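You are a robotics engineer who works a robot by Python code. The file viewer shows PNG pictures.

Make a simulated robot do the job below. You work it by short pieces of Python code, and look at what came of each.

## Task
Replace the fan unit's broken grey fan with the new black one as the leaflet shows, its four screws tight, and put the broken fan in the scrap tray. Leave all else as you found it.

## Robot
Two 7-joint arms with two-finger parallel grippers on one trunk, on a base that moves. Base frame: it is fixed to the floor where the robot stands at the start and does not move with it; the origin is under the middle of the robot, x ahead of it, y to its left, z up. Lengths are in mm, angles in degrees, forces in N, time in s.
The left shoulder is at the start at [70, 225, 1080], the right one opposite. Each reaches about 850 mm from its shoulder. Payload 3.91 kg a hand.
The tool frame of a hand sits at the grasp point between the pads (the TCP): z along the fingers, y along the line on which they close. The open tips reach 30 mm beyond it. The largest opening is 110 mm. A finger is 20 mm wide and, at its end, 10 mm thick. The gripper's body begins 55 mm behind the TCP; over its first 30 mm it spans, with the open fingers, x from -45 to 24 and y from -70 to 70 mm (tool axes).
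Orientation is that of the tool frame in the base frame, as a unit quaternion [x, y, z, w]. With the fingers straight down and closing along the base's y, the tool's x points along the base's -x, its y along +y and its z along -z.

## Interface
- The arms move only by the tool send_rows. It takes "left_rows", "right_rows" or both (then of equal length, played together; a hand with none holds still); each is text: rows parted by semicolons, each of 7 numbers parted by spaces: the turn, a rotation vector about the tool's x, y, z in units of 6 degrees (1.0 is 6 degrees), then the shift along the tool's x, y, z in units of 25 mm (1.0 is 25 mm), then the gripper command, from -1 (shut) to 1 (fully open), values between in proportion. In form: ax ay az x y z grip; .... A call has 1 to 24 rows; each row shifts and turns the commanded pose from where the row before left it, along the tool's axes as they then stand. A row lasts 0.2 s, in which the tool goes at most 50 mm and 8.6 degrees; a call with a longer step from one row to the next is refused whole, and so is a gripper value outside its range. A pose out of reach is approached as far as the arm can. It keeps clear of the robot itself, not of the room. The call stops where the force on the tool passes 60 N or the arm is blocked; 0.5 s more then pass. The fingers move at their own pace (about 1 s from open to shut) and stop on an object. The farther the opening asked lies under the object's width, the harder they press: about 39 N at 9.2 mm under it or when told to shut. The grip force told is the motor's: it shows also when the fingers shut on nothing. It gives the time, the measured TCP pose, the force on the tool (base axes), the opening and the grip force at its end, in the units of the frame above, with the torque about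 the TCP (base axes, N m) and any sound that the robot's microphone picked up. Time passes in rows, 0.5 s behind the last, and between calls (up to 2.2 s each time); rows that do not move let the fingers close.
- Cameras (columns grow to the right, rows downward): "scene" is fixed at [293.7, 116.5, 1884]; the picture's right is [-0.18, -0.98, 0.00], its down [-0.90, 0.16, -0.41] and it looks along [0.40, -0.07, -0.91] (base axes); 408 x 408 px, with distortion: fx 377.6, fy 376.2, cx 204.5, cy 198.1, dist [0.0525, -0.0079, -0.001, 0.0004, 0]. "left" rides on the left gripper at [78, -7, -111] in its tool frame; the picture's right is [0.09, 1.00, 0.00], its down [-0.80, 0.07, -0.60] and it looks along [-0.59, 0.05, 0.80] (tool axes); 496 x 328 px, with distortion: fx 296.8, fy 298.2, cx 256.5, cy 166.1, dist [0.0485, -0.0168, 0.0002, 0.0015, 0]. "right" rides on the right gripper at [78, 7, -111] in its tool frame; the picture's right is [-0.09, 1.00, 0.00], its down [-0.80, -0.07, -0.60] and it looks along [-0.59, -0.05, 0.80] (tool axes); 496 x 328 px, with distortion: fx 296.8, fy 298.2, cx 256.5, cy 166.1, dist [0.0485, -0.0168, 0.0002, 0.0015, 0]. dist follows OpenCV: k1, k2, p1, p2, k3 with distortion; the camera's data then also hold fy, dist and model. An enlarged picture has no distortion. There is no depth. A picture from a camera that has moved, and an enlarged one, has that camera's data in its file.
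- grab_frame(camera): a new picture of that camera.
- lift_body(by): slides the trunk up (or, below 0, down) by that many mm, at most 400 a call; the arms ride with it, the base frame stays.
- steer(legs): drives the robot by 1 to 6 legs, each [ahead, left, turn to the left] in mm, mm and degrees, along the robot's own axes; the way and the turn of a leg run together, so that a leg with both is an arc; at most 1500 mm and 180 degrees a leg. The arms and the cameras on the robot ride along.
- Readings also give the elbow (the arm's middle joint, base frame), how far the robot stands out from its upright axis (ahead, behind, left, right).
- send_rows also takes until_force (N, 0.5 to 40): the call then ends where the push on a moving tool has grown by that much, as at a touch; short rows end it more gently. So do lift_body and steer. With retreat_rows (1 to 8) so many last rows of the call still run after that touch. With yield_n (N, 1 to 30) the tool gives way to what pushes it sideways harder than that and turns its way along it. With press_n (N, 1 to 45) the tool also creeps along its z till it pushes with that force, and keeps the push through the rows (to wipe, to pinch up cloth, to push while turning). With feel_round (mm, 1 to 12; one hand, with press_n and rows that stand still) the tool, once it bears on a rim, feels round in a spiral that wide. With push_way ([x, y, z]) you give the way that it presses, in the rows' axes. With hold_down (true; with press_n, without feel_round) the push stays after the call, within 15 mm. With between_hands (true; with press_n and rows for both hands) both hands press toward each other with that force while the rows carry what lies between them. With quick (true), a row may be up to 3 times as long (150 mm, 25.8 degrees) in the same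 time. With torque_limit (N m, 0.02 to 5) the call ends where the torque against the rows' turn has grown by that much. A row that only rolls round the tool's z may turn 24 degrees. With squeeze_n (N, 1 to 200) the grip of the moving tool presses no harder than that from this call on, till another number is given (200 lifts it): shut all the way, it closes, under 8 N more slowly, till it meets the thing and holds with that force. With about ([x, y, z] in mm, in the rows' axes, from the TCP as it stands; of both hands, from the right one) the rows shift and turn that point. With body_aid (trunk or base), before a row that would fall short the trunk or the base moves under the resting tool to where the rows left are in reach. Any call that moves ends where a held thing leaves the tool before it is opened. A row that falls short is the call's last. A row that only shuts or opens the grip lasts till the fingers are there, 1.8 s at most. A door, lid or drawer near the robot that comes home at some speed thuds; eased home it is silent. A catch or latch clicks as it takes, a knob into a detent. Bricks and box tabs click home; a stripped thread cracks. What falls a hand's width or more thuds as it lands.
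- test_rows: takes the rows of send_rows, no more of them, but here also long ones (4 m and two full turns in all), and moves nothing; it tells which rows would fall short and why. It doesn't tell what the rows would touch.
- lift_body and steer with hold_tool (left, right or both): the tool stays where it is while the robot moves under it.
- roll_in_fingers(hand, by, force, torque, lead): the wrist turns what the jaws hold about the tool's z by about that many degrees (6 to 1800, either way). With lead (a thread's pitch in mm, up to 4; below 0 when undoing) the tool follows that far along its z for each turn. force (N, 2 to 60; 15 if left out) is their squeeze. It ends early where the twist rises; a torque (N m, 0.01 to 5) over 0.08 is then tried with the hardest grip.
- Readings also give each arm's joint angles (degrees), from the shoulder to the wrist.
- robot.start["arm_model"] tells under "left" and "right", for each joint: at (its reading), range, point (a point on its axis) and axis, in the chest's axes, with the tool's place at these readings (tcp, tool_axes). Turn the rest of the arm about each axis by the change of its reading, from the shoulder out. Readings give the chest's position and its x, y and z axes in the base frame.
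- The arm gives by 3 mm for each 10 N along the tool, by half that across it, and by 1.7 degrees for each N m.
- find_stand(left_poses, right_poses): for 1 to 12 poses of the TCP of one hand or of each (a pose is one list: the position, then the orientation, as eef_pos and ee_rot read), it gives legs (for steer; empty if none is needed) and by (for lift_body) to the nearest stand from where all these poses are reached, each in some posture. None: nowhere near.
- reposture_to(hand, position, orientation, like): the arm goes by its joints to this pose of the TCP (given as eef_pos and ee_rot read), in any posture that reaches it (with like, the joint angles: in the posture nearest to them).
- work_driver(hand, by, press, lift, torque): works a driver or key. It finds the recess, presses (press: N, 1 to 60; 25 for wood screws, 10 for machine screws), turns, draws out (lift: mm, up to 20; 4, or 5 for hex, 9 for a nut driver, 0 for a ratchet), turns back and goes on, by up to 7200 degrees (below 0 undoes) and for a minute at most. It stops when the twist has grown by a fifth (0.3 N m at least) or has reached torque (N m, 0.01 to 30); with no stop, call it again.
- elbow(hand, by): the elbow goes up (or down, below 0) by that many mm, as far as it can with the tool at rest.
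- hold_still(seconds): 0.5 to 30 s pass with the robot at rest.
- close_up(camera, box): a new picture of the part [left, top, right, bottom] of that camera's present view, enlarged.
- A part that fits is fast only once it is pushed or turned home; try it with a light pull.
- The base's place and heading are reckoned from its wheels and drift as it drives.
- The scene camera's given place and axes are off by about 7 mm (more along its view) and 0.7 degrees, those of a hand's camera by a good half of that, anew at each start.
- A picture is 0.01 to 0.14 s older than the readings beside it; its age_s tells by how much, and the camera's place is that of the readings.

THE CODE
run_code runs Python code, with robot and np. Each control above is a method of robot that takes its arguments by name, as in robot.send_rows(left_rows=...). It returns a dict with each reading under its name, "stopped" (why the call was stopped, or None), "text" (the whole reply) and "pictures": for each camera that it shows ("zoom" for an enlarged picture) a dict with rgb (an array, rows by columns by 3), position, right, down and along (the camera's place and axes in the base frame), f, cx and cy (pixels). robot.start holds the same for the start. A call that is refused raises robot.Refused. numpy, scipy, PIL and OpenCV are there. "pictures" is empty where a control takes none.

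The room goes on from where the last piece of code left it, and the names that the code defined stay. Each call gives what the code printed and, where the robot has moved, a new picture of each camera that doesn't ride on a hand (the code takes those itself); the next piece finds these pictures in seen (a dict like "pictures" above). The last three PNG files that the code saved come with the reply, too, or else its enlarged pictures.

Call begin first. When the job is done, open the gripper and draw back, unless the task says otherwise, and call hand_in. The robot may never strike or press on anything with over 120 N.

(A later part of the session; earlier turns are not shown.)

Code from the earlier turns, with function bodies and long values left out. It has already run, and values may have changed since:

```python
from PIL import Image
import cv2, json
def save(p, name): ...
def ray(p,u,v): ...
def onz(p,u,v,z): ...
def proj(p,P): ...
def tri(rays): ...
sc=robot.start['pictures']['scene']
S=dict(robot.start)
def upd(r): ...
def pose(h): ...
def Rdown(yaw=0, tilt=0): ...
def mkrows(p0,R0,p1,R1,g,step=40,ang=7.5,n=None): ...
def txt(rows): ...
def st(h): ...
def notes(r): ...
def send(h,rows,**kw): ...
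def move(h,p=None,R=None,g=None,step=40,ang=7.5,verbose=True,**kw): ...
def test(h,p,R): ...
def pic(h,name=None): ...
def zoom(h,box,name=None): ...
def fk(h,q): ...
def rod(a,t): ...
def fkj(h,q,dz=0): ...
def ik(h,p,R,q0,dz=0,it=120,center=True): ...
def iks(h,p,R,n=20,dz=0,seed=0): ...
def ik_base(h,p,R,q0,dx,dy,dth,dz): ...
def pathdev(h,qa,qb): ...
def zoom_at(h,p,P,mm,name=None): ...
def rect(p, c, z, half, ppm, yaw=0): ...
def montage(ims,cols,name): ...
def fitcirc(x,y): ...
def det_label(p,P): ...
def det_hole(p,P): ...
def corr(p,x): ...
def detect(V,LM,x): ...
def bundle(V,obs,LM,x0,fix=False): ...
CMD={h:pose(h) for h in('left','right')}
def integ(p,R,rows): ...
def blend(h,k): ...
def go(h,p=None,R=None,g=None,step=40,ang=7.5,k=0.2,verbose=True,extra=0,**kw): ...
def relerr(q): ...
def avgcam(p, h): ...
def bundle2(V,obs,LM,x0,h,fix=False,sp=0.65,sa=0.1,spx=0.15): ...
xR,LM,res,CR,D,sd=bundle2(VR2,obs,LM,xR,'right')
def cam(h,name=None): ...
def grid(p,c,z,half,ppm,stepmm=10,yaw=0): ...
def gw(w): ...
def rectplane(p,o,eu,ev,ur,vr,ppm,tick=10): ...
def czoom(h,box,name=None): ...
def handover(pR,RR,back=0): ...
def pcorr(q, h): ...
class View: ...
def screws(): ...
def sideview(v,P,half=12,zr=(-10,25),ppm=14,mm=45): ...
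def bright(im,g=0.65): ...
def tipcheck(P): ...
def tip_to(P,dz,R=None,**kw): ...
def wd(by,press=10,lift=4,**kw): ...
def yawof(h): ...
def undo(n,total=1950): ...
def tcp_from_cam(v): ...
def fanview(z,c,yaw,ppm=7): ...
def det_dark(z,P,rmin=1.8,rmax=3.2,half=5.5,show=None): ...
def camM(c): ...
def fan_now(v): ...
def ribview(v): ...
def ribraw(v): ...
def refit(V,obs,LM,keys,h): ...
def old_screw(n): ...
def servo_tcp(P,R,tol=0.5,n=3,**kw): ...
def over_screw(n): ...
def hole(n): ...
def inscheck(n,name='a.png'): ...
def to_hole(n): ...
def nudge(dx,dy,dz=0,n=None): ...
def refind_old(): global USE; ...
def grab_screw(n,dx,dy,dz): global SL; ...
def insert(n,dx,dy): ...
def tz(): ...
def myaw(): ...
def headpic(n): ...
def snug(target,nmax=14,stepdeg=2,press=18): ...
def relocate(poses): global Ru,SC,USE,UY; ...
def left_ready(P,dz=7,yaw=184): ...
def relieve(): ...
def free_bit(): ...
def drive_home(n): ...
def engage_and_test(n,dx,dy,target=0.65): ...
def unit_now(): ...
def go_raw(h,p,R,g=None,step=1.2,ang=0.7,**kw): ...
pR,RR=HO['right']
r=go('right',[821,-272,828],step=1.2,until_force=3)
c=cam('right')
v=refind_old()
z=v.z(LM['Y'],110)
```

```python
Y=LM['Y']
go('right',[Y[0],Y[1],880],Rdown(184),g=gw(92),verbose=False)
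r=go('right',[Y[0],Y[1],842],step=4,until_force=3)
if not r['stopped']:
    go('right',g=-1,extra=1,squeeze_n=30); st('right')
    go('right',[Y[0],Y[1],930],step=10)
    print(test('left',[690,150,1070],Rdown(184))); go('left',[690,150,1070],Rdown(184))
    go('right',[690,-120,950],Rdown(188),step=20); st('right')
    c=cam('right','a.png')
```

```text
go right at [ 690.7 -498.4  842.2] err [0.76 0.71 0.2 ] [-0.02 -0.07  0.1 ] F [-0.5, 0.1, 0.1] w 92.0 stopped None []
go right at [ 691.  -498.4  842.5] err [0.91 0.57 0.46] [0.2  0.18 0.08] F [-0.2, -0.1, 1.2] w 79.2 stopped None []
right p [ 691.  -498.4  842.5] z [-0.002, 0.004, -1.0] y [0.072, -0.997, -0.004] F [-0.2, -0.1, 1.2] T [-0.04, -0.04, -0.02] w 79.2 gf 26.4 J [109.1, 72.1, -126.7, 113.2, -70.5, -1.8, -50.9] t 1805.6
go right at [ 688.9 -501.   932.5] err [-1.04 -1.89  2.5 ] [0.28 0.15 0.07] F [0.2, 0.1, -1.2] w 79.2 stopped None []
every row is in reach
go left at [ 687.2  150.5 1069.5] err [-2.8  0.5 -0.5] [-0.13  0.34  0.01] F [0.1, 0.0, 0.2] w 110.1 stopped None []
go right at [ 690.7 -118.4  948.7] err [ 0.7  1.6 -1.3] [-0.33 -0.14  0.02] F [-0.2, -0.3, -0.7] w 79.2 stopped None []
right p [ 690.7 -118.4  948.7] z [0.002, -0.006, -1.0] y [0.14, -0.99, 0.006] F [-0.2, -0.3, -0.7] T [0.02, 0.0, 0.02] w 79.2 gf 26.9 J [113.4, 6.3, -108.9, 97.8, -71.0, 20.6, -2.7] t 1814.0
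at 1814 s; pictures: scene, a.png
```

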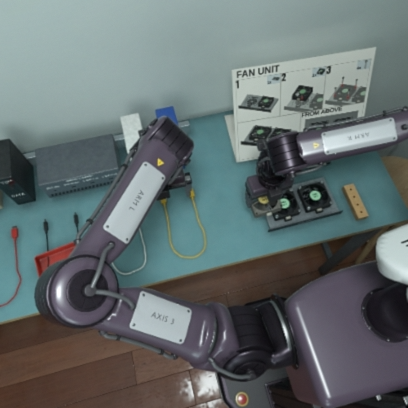

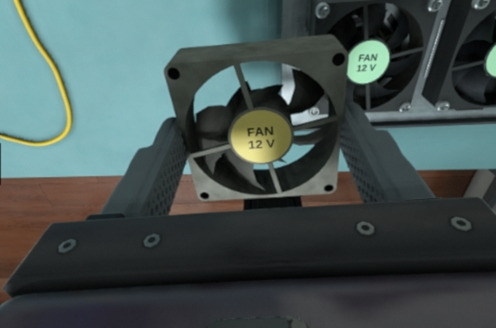

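```python
r=upd(robot.steer(legs=[[-20,585,0]])); print(r['stopped'],notes(r),S['robot x, y, heading']); st('right'); st('left')
CMD={h:pose(h) for h in('left','right')}
go('right',[680,465,950],Rdown(191),step=15,extra=1)
c=cam('right','b.png'); tr1=c
go('right',[640,370,950],Rdown(191),step=15,extra=1); tr2=cam('right')
montage([grid(x,[620,465],830,100,3,20) for x in(tr1,tr2)],2,'a.png')
```

```text
None  [202.7, 404.4, 4.6]
right p [629.4 467.  948.6] z [0.0, -0.002, -1.0] y [0.142, -0.99, 0.002] F [0.4, -0.3, -1.7] T [0.01, 0.0, 0.02] w 79.2 gf 26.7 J [113.4, 6.5, -108.9, 97.9, -71.0, 20.6, -2.7] t 1817.8
left p [ 624.6  736.6 1070.4] z [-0.006, -0.0, -1.0] y [0.072, -0.997, -0.0] F [0.0, -1.2, -0.4] T [-0.02, -0.03, 0.0] w 110.1 gf 0.0 J [152.4, 48.1, -141.7, 109.7, -79.1, 34.9, -43.6] t 1817.8
go right at [679.4 466.8 949.8] err [-0.6  1.8 -0.2] [-0.09 -0.24  0.02] F [-0.5, 0.0, -0.6] w 79.2 stopped None []
go right at [637.3 369.8 949.6] err [-2.7 -0.2 -0.4] [-0.01  0.11  0.02] F [-0.1, 0.0, -1.0] w 79.2 stopped None []
at 1821 s; pictures: scene, b.png, a.png
```

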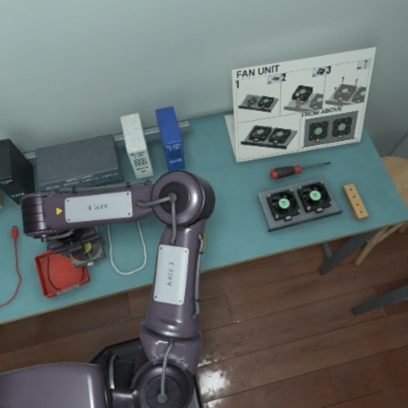

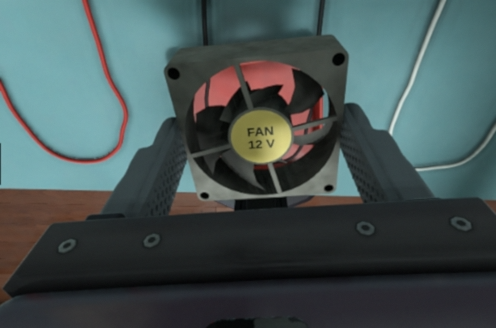

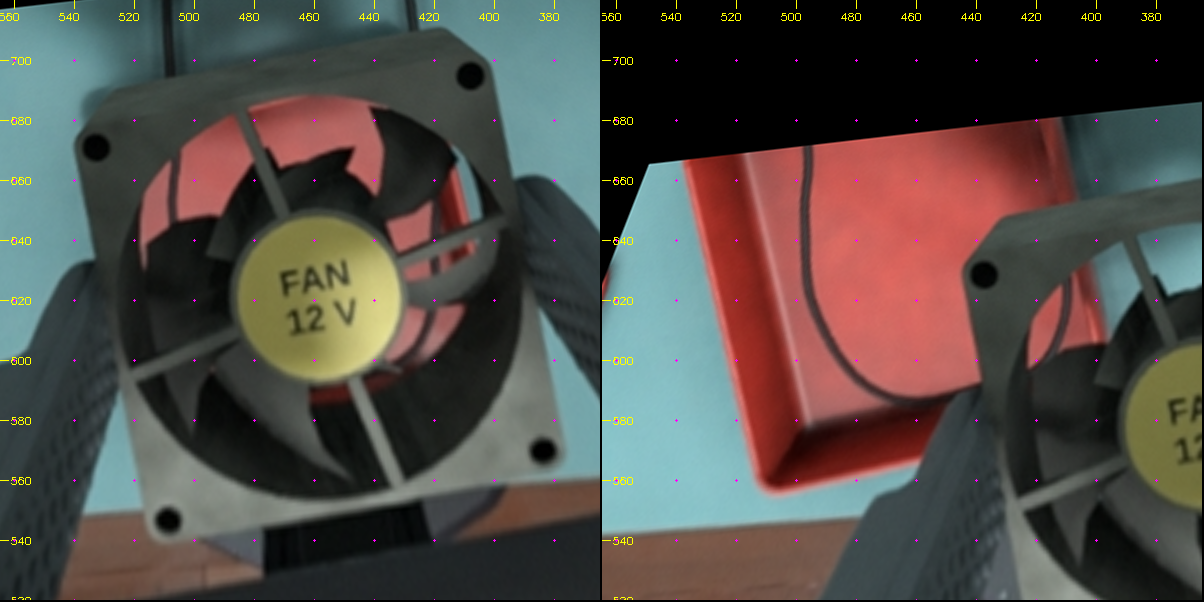

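```python
go('right',[690,325,960],Rdown(191),step=15,extra=1); tr2=cam('right')
go('left',[720,560,1030],Rdown(184),extra=1); tl=cam('left')
montage([grid(x,[620,465],828,100,3.5,10) for x in(tr2,tl)],2,'a.png')
```

```text
go right at [689.8 325.2 960.4] err [-0.2  0.2  0.4] [-0.1  -0.13  0.14] F [-0.8, 0.1, -0.9] w 79.2 stopped None []
go left at [ 717.6  558.9 1030.3] err [-2.4 -1.1  0.3] [-0.    0.11  0.13] F [-0.4, 0.4, 0.0] w 110.1 stopped None []
at 1824 s; pictures: scene, a.png
```

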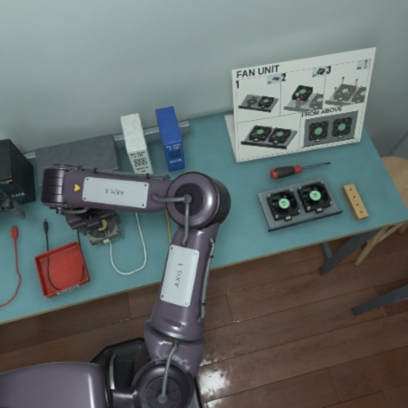

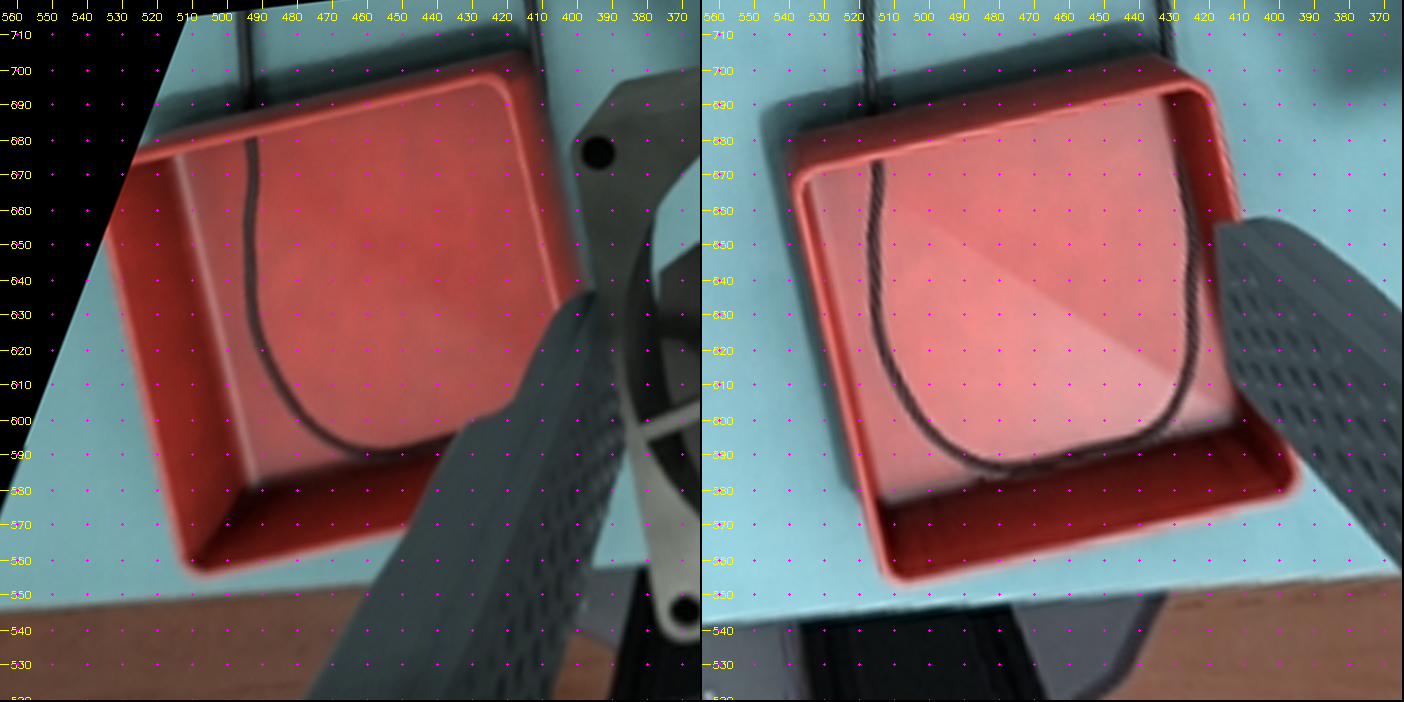

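```python
go('left',[640,730,1070],Rdown(184),verbose=False)
go('right',[627,466,930],Rdown(192.3),step=15); go('right',[627,466,876],step=8)
r=go('right',[627,466,838],step=1.6,until_force=3); st('right')
if pose('right')[0][2]<850:
    go('right',g=gw(88),extra=1); t,R=CMD['right']; go('right',[t[0],t[1],885],step=4,until_force=3)
    go('right',[670,466,960],step=15,g=1,extra=1)
c=cam('right','a.png')
```

```text
go right at [624.9 464.5 930.5] err [-2.1 -1.5  0.5] [-0.11 -0.01  0.1 ] F [0.3, 0.2, -0.2] w 79.2 stopped None []
go right at [626.7 465.1 876.2] err [-0.3 -0.9  0.2] [-0.09 -0.01  0.08] F [0.6, 0.3, -1.1] w 79.2 stopped None []
go right at [627.7 465.  847.1] err [ 0.7 -1.   9.1] [-0.07 -0.01  0.07] F [-1.0, -0.7, -0.5] w 79.2 stopped stopped in row 20 (right hand): the force on the tool changed by as much as was asked; the commanded pose now lies on the row's line, as far along as the tool got ["stopped in row 20 (right hand): the force on the tool changed by as much as was asked; the commanded pose now lies on the row's line, as far along as the tool got"]
right p [627.7 465.  847.1] z [0.0, -0.002, -1.0] y [0.215, -0.977, 0.002] F [-1.0, -0.7, -0.5] T [0.02, -0.01, 0.03] w 79.2 gf 26.9 J [102.2, 3.8, -116.3, 94.3, -63.7, 10.0, -8.0] t 1835.8
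go right at [627.5 465.2 847.5] err [-0.2  0.2  0.4] [-0.1  -0.13  0.  ] F [-0.3, 0.9, 0.0] w 88.1 stopped None []
go right at [627.  467.1 886.1] err [-0.66  2.06  1.1 ] [-0.08 -0.1   0.  ] F [0.5, -0.2, -0.3] w 88.1 stopped None []
go right at [670.1 468.4 958.7] err [ 0.1  2.4 -1.3] [-0.08  0.03  0.11] F [-0.8, -0.1, -0.1] w 109.9 stopped None []
at 1841 s; pictures: scene, a.png
```

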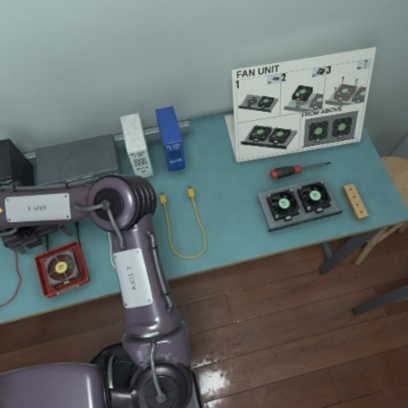

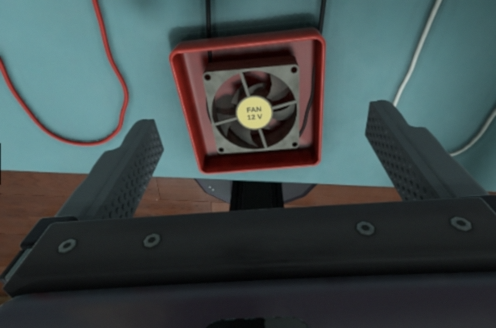

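```python
go('right',[620,380,1040],Rdown(190),step=20,verbose=False)
r=upd(robot.steer(legs=[[-220,0,0]])); print(r['stopped'],notes(r)); st('left'); st('right')
upd(robot.hold_still(seconds=2))
s=robot.grab_frame(camera='scene')['pictures']['scene']
big=lambda im: cv2.resize(np.asarray(im).astype(np.uint8),None,fx=1.8,fy=1.8,interpolation=cv2.INTER_CUBIC)
montage([big(sc['rgb']),big(s['rgb'])],2,'a.png')
z1=zoom('scene',[258,165,345,240]); z2=zoom('scene',[20,205,120,305]); z3=zoom('scene',[300,105,368,150])
montage([z1['rgb'],z2['rgb'],z3['rgb']],3,'b.png')
```

```text
None 
left p [ 421.3  710.1 1070.4] z [0.004, -0.002, -1.0] y [0.07, -0.998, 0.002] F [0.0, 0.1, -0.1] T [-0.02, 0.02, 0.01] w 110.1 gf 0.1 J [150.3, 45.5, -140.7, 107.4, -77.4, 35.5, -42.5] t 1844.9
right p [ 403.9  361.1 1038.9] z [0.006, -0.001, -1.0] y [0.171, -0.985, 0.003] F [1.2, 0.3, 0.2] T [-0.03, -0.03, -0.02] w 109.9 gf 0.0 J [132.6, 22.2, -113.3, 112.7, -69.4, 33.3, -7.2] t 1844.9
at 1847 s; pictures: scene, a.png, b.png
```

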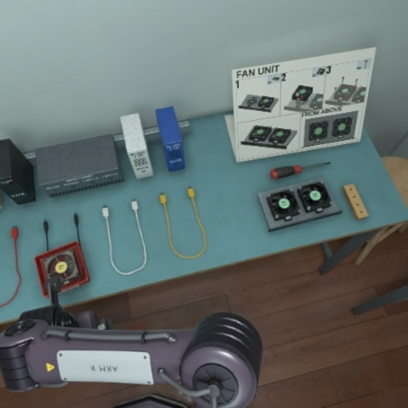

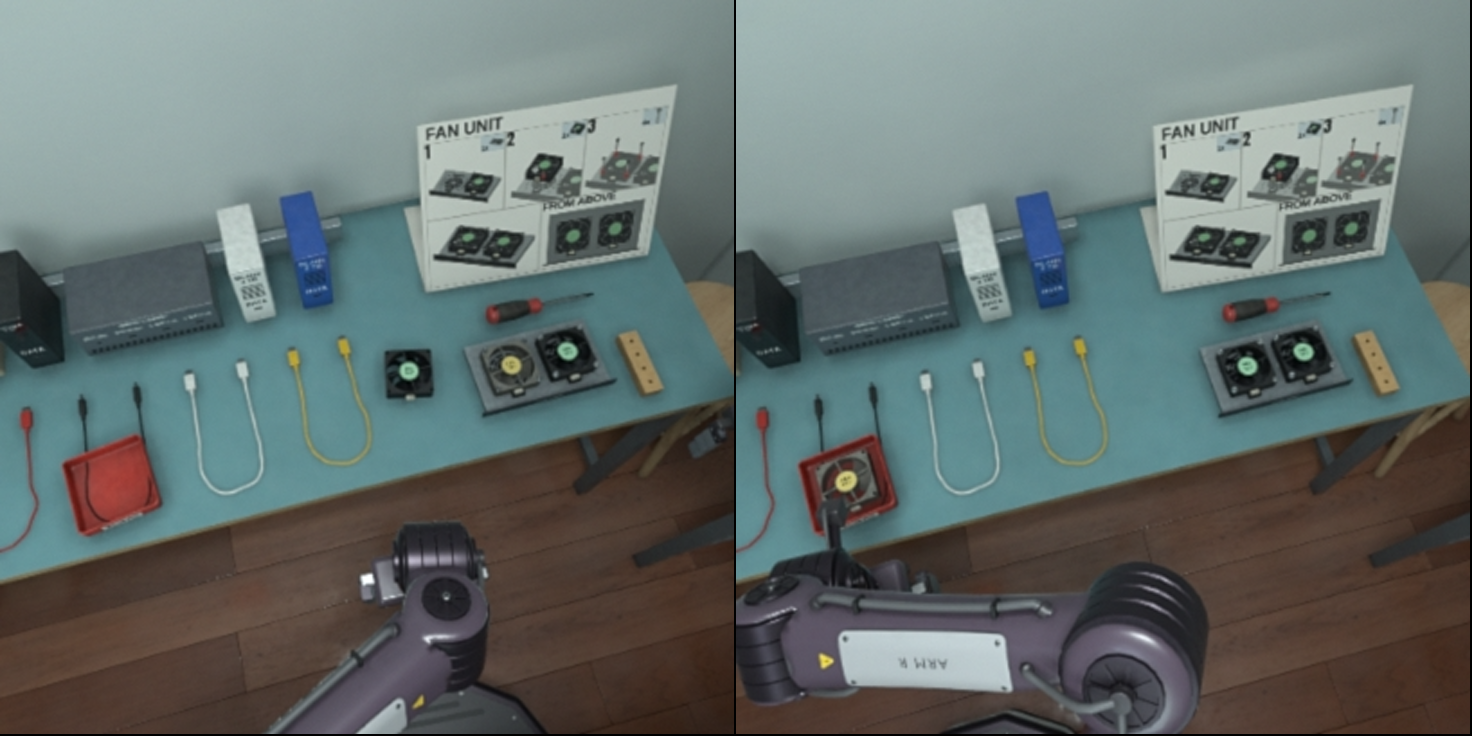

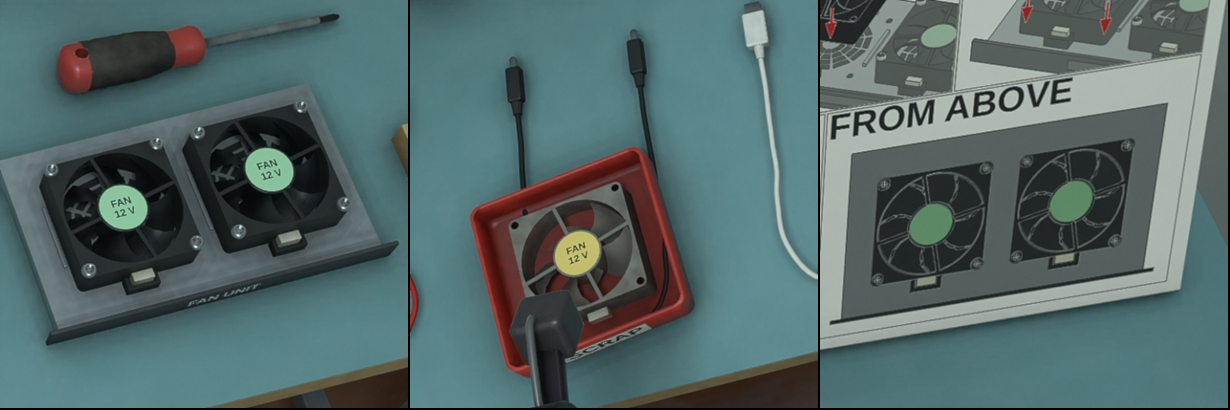

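Request:
hand_in()

```text
Handed in.
```

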